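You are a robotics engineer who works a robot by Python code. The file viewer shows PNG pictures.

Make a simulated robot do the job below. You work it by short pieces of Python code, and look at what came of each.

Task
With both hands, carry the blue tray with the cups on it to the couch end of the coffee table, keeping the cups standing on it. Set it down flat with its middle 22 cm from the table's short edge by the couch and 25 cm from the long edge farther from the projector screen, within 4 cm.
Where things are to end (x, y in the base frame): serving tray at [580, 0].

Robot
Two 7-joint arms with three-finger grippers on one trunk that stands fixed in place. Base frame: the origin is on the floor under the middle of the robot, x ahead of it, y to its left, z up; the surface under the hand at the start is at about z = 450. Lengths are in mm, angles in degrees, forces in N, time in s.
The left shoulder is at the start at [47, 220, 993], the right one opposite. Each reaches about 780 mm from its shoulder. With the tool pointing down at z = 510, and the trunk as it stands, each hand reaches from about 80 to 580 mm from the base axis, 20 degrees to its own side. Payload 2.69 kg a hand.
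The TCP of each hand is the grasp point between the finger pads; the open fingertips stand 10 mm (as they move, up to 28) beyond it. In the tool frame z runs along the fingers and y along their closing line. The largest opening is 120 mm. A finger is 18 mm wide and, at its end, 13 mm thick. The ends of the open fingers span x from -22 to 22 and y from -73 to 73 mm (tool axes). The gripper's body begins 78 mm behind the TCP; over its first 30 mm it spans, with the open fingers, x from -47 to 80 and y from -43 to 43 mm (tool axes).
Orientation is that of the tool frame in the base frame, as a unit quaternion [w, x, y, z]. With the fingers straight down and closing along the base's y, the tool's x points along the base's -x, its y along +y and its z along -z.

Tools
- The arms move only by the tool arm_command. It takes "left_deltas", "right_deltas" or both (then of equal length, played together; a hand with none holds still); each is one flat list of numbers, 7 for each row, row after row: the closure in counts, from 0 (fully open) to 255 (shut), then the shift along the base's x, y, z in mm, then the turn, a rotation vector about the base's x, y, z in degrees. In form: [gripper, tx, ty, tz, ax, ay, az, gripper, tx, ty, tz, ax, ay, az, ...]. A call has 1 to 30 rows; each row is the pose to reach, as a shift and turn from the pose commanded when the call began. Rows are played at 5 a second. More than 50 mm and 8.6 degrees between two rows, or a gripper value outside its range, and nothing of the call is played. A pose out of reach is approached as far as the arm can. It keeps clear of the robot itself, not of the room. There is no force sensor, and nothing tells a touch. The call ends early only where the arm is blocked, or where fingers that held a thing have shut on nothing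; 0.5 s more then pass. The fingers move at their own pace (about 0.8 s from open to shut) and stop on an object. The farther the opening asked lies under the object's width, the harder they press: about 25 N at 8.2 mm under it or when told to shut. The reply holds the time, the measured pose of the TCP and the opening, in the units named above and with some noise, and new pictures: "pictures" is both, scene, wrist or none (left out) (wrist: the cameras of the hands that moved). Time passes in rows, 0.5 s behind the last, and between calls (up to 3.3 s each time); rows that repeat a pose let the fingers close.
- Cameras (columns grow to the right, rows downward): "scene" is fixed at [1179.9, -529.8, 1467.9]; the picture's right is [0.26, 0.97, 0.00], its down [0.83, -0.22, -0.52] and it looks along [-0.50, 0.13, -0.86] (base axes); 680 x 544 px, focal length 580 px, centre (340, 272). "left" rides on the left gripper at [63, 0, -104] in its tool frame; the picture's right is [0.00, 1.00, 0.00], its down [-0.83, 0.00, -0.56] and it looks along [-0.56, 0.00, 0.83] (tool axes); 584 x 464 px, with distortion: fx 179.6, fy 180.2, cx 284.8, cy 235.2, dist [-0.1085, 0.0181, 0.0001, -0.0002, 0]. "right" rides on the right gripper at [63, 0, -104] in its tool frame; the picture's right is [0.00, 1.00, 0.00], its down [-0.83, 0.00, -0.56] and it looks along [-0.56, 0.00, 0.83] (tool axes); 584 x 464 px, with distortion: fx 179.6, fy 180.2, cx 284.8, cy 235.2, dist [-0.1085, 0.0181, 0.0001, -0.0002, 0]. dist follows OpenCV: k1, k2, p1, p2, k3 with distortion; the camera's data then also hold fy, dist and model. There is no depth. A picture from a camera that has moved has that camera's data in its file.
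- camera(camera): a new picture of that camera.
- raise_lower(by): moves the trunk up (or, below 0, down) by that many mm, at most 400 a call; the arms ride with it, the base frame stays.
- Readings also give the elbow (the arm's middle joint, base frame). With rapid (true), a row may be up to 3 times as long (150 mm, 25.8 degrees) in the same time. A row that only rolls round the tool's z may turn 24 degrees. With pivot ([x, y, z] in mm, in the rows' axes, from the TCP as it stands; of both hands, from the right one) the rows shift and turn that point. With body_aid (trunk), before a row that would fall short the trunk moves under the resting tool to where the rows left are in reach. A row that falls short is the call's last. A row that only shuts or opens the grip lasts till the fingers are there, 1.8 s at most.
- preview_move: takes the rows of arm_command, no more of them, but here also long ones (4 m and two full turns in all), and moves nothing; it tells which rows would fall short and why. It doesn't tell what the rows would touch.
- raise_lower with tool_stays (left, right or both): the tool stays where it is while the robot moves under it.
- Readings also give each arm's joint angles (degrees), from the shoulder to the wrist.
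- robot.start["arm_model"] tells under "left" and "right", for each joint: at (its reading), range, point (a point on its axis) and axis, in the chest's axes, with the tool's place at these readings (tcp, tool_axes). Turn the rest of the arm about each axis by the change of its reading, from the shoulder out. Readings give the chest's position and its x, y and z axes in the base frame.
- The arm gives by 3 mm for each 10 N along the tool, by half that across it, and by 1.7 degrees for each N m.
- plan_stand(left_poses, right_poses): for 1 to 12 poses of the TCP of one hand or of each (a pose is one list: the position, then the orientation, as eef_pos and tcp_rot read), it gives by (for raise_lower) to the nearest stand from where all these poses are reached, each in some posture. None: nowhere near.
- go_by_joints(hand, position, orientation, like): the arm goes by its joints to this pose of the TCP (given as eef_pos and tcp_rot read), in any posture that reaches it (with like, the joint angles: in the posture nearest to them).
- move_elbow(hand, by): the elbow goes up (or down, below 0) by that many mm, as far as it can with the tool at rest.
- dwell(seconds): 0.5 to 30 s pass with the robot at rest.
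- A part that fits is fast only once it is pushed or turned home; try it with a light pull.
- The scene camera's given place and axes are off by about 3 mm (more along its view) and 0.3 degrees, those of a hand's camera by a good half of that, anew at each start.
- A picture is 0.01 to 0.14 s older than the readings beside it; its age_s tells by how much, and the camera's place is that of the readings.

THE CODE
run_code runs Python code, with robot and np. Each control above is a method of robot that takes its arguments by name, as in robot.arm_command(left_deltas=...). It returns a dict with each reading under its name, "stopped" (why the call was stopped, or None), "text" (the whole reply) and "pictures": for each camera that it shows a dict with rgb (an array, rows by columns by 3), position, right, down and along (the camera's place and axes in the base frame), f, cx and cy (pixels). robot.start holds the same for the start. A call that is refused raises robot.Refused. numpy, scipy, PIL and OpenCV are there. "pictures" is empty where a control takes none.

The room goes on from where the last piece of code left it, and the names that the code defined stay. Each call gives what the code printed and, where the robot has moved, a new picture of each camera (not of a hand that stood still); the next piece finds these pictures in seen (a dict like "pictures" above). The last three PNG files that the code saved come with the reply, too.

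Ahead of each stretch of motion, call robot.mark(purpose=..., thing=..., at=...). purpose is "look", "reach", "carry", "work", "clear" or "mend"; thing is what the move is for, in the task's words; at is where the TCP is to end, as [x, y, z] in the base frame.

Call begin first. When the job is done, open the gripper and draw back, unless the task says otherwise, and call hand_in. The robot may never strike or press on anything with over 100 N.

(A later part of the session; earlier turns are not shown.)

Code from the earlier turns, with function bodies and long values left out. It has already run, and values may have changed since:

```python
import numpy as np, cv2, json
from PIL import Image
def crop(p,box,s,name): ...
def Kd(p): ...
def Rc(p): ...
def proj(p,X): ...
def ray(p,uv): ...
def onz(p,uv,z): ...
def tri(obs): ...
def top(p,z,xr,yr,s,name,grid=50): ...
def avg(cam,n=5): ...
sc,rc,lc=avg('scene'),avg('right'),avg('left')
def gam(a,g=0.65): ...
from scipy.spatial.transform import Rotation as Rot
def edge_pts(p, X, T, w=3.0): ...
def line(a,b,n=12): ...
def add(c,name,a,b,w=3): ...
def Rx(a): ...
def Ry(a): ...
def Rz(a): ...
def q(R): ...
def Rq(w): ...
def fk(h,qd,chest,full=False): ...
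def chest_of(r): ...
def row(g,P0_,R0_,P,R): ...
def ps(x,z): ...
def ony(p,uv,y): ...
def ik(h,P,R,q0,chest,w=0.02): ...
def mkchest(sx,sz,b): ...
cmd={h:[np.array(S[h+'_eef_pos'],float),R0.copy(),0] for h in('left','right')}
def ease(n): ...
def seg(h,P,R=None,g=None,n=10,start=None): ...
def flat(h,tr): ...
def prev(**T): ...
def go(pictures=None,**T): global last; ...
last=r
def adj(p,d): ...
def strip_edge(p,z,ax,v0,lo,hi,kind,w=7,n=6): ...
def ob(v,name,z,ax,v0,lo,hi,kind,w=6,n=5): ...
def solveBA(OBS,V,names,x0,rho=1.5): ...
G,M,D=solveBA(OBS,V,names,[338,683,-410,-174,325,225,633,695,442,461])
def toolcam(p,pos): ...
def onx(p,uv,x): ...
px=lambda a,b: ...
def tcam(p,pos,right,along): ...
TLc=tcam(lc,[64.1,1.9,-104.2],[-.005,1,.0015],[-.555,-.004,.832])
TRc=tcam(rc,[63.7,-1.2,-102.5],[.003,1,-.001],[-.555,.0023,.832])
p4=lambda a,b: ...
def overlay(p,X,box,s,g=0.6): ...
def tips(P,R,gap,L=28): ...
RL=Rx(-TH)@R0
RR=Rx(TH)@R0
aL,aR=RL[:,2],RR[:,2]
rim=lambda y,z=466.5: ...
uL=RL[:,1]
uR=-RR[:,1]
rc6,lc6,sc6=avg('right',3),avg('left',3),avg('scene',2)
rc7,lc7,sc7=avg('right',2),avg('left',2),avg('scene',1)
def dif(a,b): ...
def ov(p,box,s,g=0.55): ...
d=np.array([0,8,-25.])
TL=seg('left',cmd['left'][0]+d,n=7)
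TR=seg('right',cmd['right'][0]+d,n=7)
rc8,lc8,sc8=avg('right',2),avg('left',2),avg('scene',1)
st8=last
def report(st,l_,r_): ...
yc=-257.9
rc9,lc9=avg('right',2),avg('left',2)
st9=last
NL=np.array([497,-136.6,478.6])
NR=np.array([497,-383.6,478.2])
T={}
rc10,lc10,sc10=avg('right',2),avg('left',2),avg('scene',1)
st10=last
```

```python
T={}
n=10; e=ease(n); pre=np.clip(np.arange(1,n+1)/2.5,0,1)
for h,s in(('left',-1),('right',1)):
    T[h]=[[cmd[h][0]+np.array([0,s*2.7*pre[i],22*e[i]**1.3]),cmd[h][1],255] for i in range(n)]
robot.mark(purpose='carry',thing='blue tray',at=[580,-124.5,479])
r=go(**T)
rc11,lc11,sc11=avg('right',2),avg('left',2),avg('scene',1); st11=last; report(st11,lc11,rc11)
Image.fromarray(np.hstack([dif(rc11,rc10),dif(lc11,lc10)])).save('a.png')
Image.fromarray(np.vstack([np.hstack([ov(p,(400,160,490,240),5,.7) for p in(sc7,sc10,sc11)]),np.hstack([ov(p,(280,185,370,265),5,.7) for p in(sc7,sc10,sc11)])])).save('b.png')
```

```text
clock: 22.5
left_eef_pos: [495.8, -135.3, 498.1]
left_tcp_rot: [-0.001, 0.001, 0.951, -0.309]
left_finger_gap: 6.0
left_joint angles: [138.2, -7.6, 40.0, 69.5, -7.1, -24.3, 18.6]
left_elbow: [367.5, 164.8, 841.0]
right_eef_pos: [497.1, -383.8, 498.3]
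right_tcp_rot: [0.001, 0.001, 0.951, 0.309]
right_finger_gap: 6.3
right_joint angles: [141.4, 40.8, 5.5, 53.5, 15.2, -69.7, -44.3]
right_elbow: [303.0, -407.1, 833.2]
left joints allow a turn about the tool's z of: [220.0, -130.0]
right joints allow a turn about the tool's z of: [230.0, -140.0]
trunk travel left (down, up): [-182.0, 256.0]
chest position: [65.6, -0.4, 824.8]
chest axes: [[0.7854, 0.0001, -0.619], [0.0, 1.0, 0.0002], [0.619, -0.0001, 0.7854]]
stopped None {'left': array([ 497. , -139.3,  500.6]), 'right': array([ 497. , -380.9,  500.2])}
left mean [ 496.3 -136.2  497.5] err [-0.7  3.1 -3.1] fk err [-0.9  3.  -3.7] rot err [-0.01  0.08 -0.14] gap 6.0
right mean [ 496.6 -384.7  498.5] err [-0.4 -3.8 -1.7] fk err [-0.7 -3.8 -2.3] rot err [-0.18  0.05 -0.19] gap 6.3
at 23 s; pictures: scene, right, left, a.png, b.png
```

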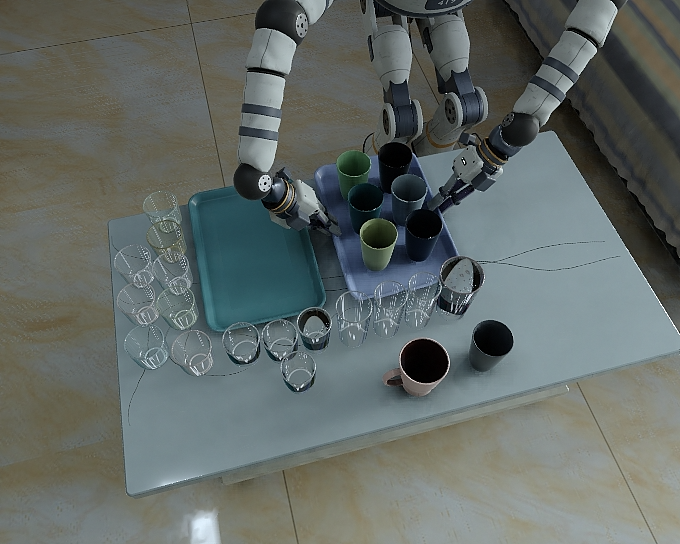

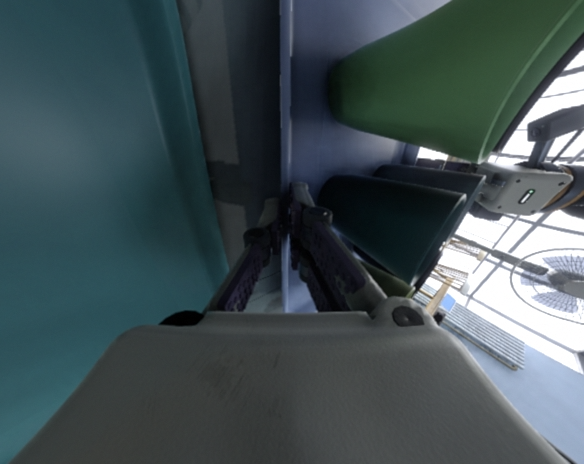

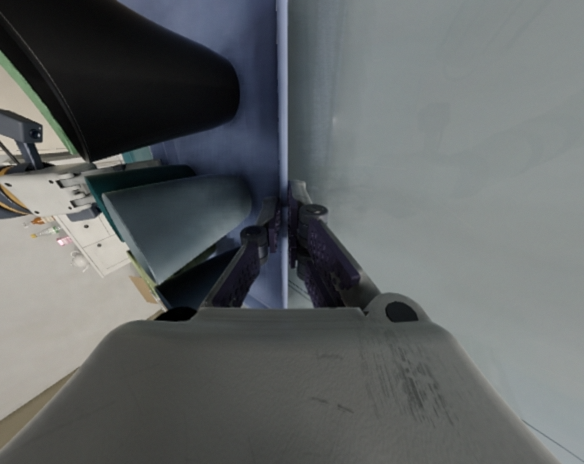

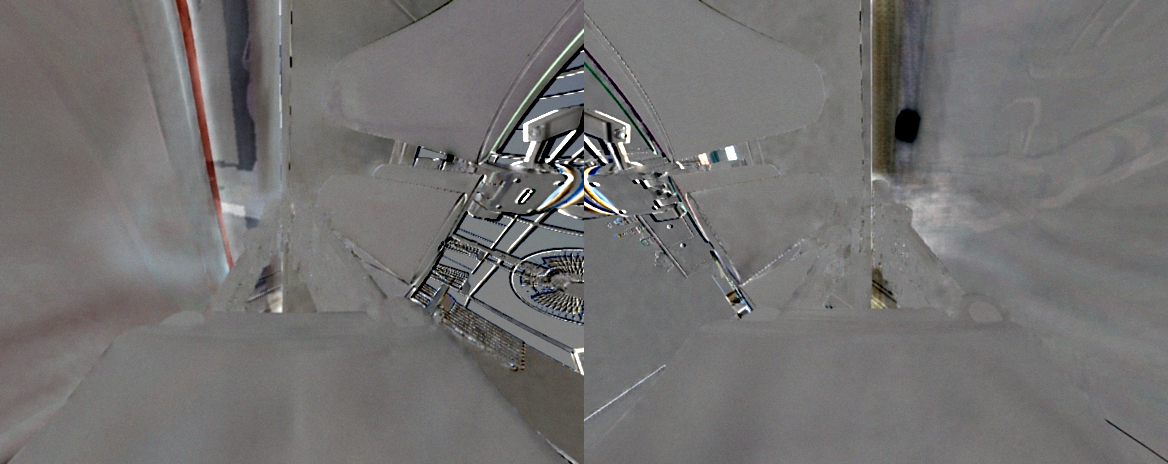

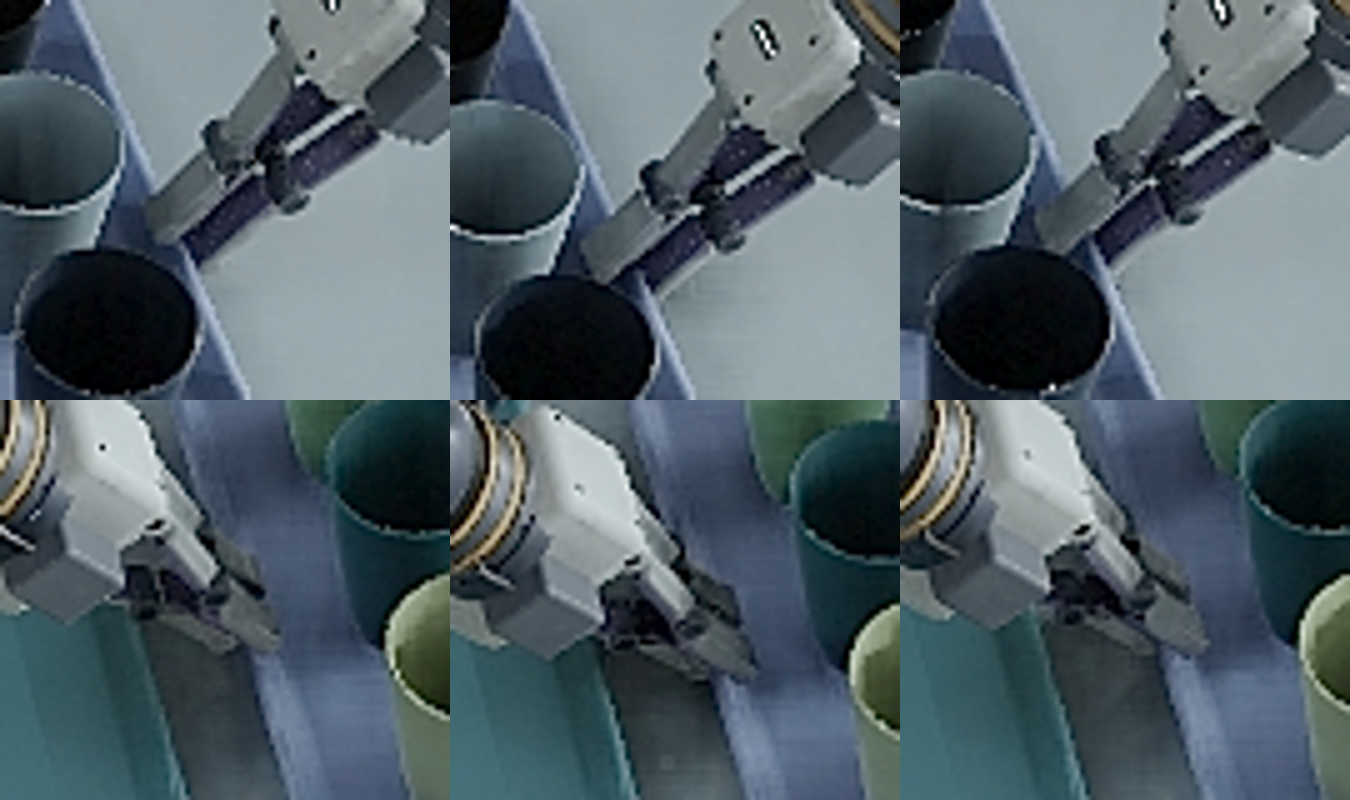

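```python
c0=np.array([496.7,-260.2]); rad=580-c0[0]; Ls=-rad-c0[1]; Lt=Ls+np.pi/2*rad
def path(s):
    if s<=Ls: return c0+[0,s]
    a=(s-Ls)/rad; return np.array([580-rad*np.cos(a),-rad+rad*np.sin(a)])
ss=np.r_[ease(27),np.ones(3)]*Lt
hh=np.r_[22+36*ease(8),np.full(10,58.),58-58*ease(12)]
Dl=[np.r_[path(s)-c0,h_-22] for s,h_ in zip(ss,hh)]
def clear(c,hz):
    d=np.maximum(np.abs(np.array([717,-190])-c)-[142.5,90.5],0); return np.linalg.norm(d)-28-(28+12*(18+hz)/125)
print('least clearance to the big glass',min(clear(path(s),h_) for s,h_ in zip(ss,hh)))
T={h:[[cmd[h][0]+d,cmd[h][1],255] for d in Dl] for h in cmd}
r=prev(**T)
if 'short' not in r['text']:
    robot.mark(purpose='carry',thing='blue tray',at=T['right'][-1][0].tolist())
    r=go(**T)
    rc12,lc12,sc12=avg('right',2),avg('left',2),avg('scene',2); st12=last; report(st12,lc12,rc12)
    Image.fromarray(np.hstack([dif(rc12,rc10),dif(lc12,lc10)])).save('a.png')
    top(adj(sc12,M['s']+D['sc']),466,(300,950),(-460,260),1.6,'b.png',50)
```

```text
least clearance to the big glass 14.504000000000012
preview: every row is in reach
clock: 28.7
left_eef_pos: [580.1, 125.5, 477.4]
left_tcp_rot: [0.0, 0.001, 0.951, -0.31]
left_finger_gap: 6.0
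left_joint angles: [129.8, 21.8, 41.2, 54.0, -9.4, -50.5, -9.2]
left_elbow: [360.8, 310.3, 800.8]
right_eef_pos: [580.5, -122.4, 479.4]
right_tcp_rot: [0.002, 0.001, 0.951, 0.31]
right_finger_gap: 6.3
right_joint angles: [135.8, 11.7, 16.1, 54.4, 23.4, -51.5, -24.5]
right_elbow: [370.3, -271.3, 823.9]
left joints allow a turn about the tool's z of: [180.0, -210.0]
right joints allow a turn about the tool's z of: [210.0, -170.0]
trunk travel left (down, up): [-182.0, 256.0]
chest position: [65.6, 0.0, 826.9]
chest axes: [[0.7866, 0.0, -0.6174], [0.0, 1.0, 0.0], [0.6174, 0.0, 0.7866]]
stopped None {'left': array([580.3, 120.9, 478.6]), 'right': array([ 580.3, -120.7,  478.2])}
left mean [580.2 124.8 479. ] err [-0.1  3.9  0.4] fk err [0.1 4.4 0.1] rot err [-0.18  0.04 -0.05] gap 6.0
right mean [ 580.6 -123.   480.3] err [ 0.3 -2.3  2.1] fk err [ 1.  -2.8  2. ] rot err [ 0.04 -0.18 -0.09] gap 6.3
at 29 s; pictures: scene, right, left, a.png, b.png
```

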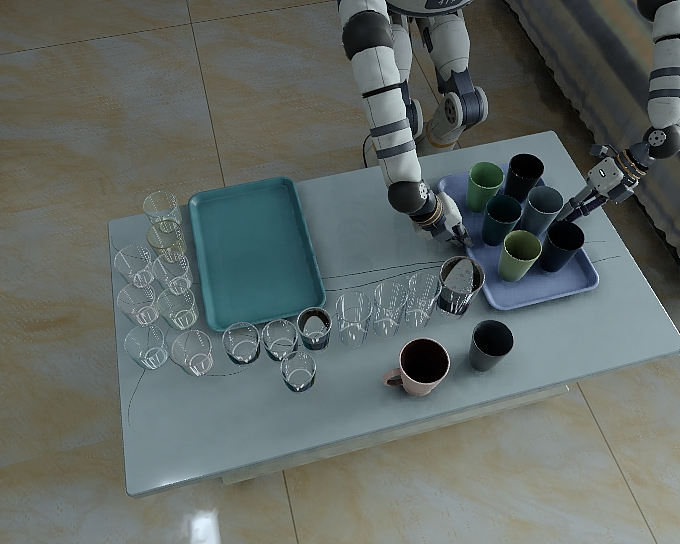

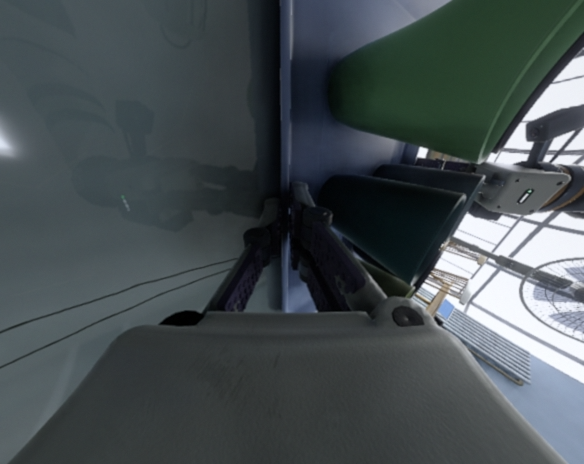

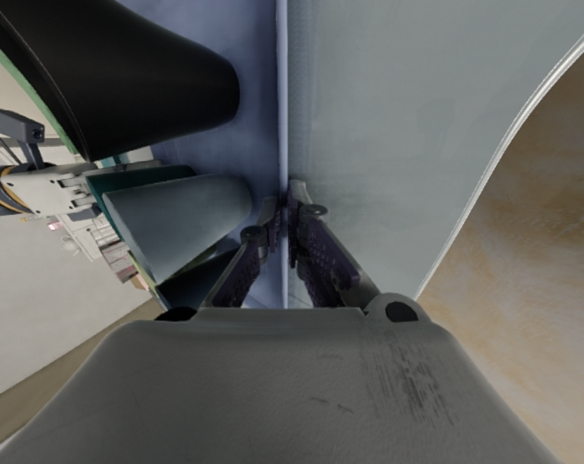

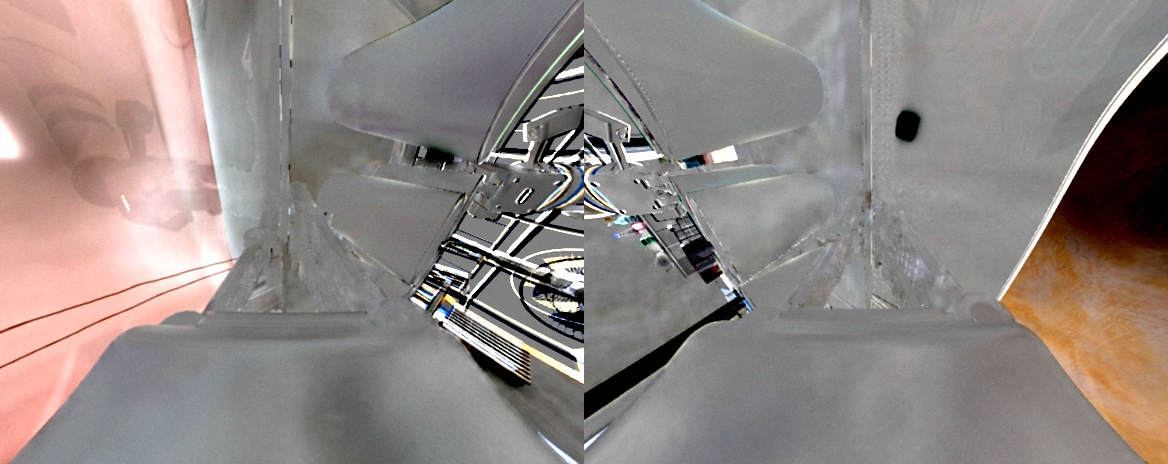

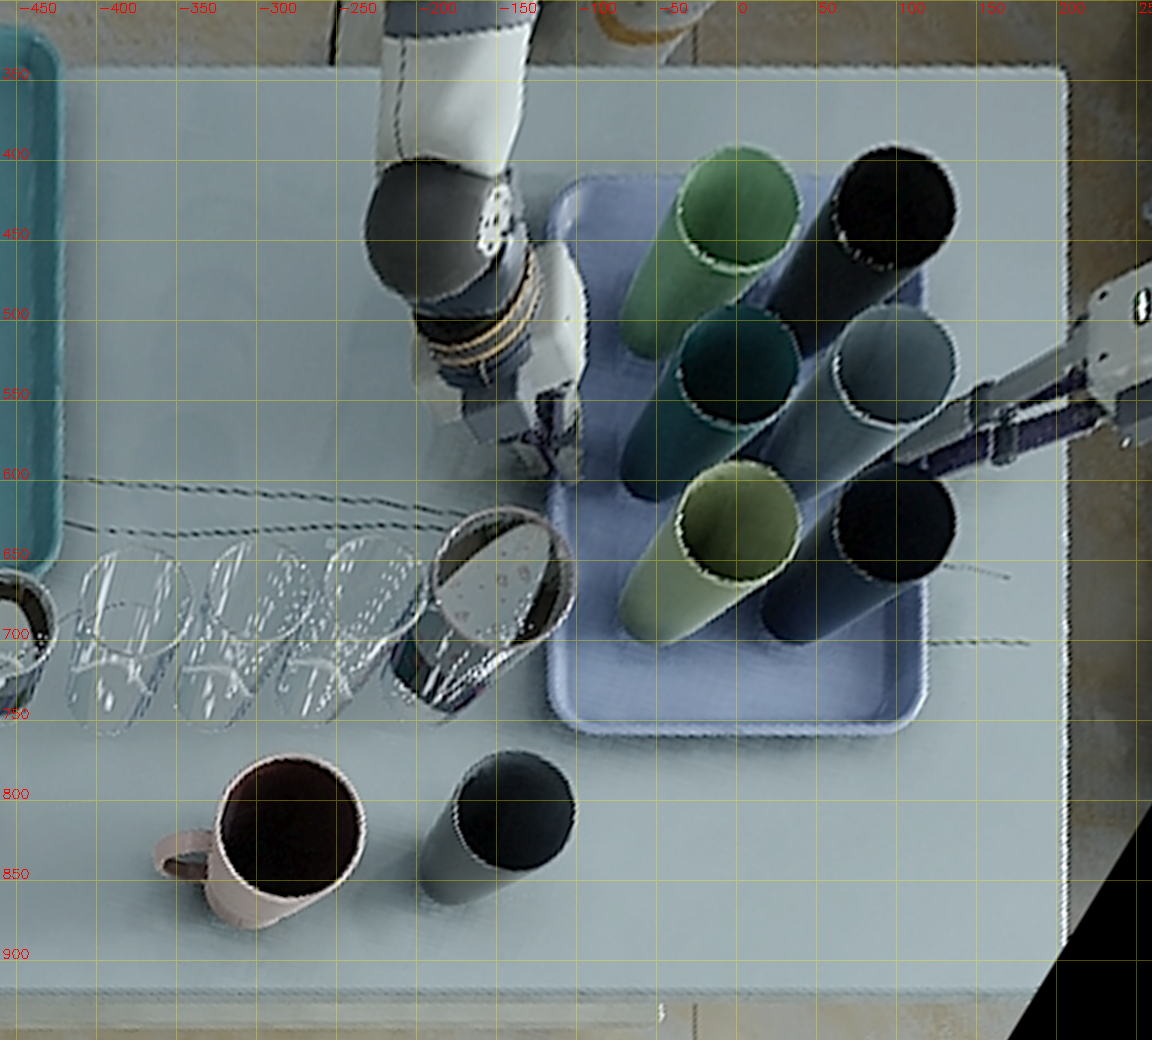

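```python
T={}
for h,s,a,end in(('left',1,aL,[520,205,580]),('right',-1,aR,[515,-205,580])):
    R=cmd[h][1]; p0=cmd[h][0]+np.array([0,s*3.3+0.8,2.3]); p1=p0-75*a; p2=np.array(end,float)
    tr=[[p0,R,255],[p0,R,224]]
    for t in ease(11):
        p=(1-t)**2*p0+2*t*(1-t)*p1+t*t*p2
        tr.append([p,R,int(round(224*np.clip((1-t)/0.65,0,1)))])
    T[h]=tr
r=prev(**T)
if 'short' not in r['text']:
    robot.mark(purpose='clear',thing='blue tray',at=T['right'][-1][0].tolist())
    r=go(**T)
    rc13,lc13,sc13=avg('right',2),avg('left',2),avg('scene',3)
    top(adj(sc13,M['s']+D['sc']),466,(300,950),(-460,260),1.6,'a.png',50)
    crop(dif(sc13,sc),(90,120,680,510),2,'b.png')
```

```text
preview: every row is in reach
clock: 32.1
left_eef_pos: [520.1, 204.6, 578.2]
left_tcp_rot: [0.0, -0.003, 0.951, -0.308]
left_finger_gap: 119.6
left_joint angles: [154.7, 41.4, 32.2, 83.3, -16.4, -50.1, -4.7]
left_elbow: [298.5, 401.2, 898.4]
right_eef_pos: [515.8, -206.1, 580.6]
right_tcp_rot: [0.001, 0.004, 0.95, 0.311]
right_finger_gap: 120.1
right_joint angles: [162.5, 25.4, 7.0, 84.8, 19.5, -50.1, -29.3]
right_elbow: [312.7, -343.2, 940.5]
left joints allow a turn about the tool's z of: [190.0, -220.0]
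right joints allow a turn about the tool's z of: [230.0, -180.0]
trunk travel left (down, up): [-182.0, 256.0]
chest position: [66.0, 0.7, 829.1]
chest axes: [[0.7868, 0.0, -0.6172], [0.0, 1.0, 0.0], [0.6172, 0.0, 0.7868]]
stopped None {'left': array([520., 205., 580.]), 'right': array([ 515., -205.,  580.])}
at 32 s; pictures: scene, right, left, a.png, b.png
```

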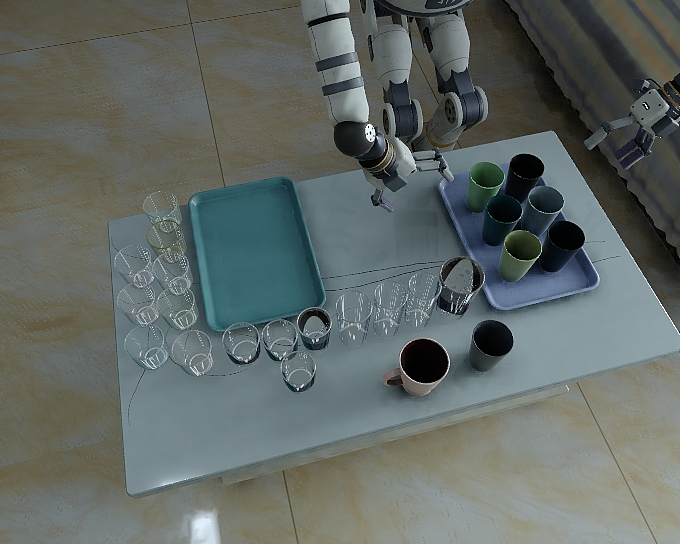

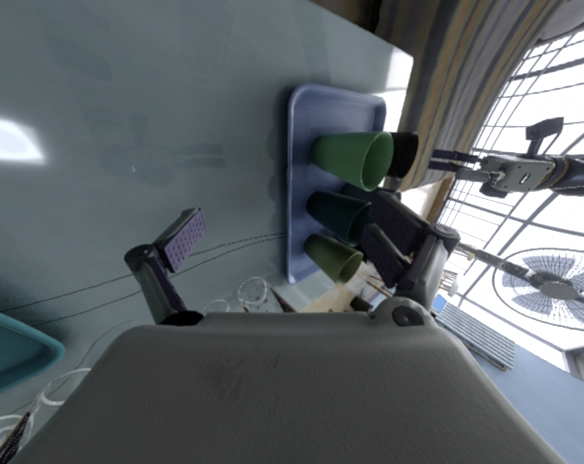

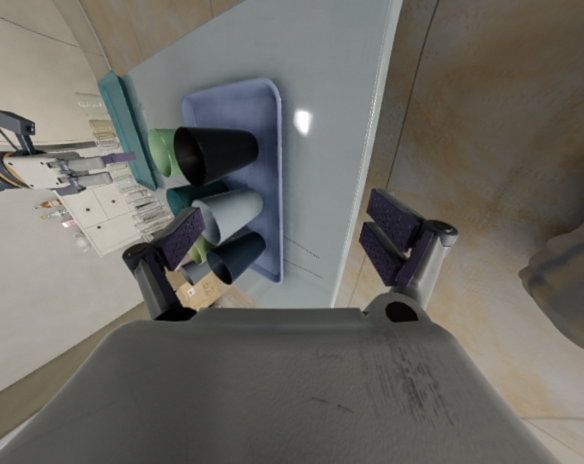

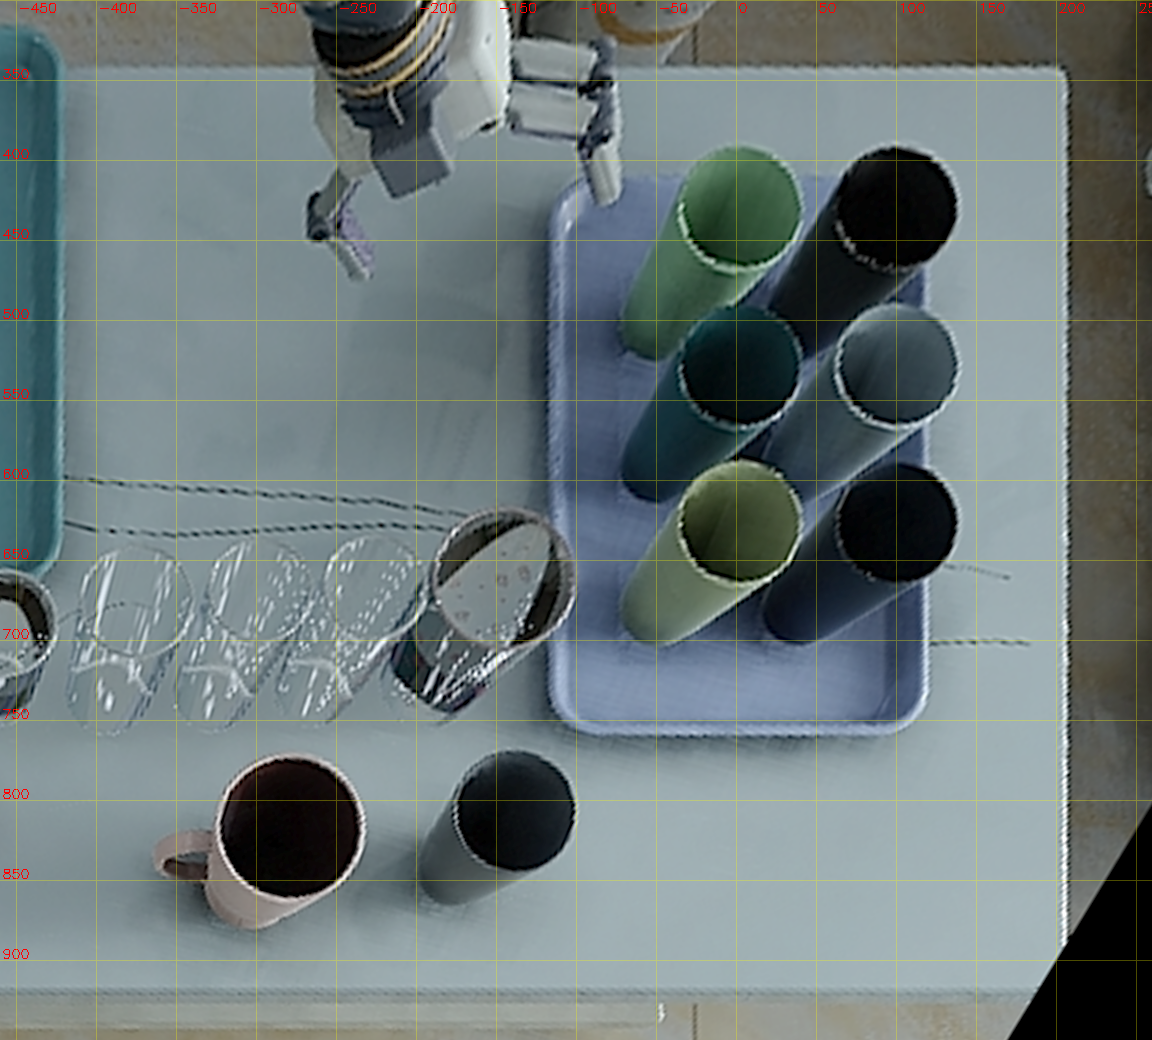

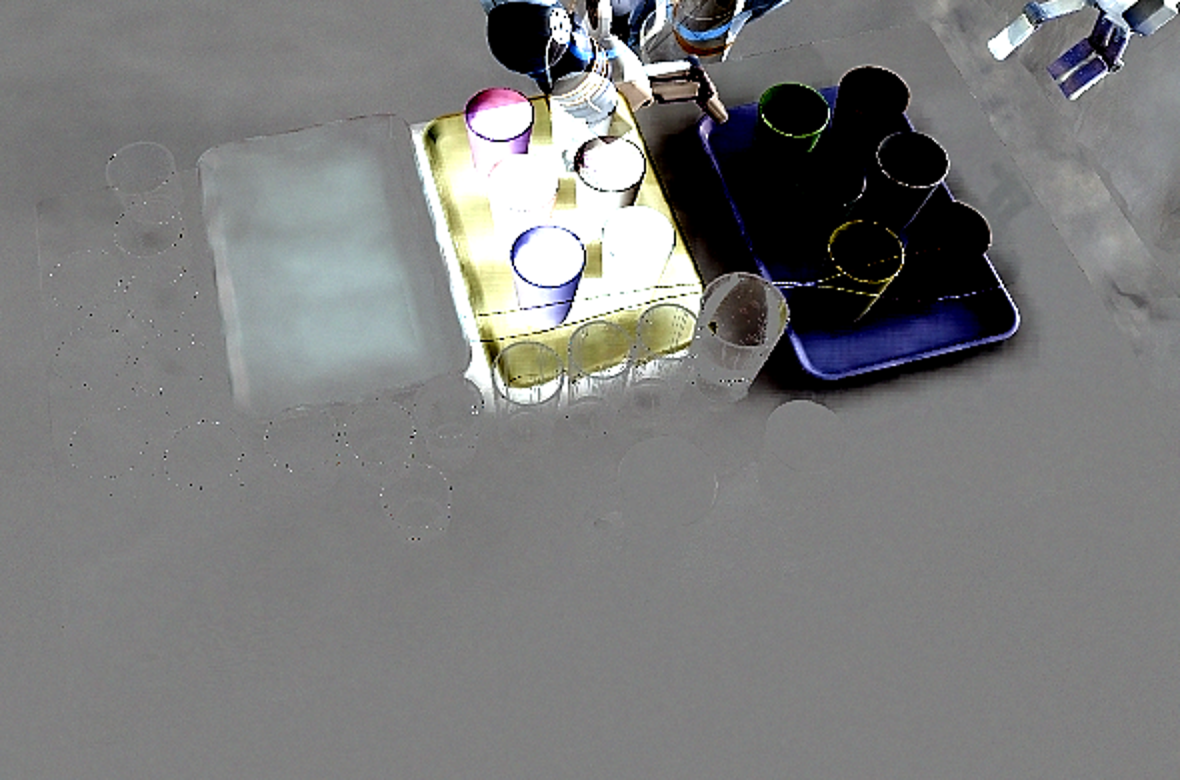

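Request:
hand_in()

```text
Handed in.
```

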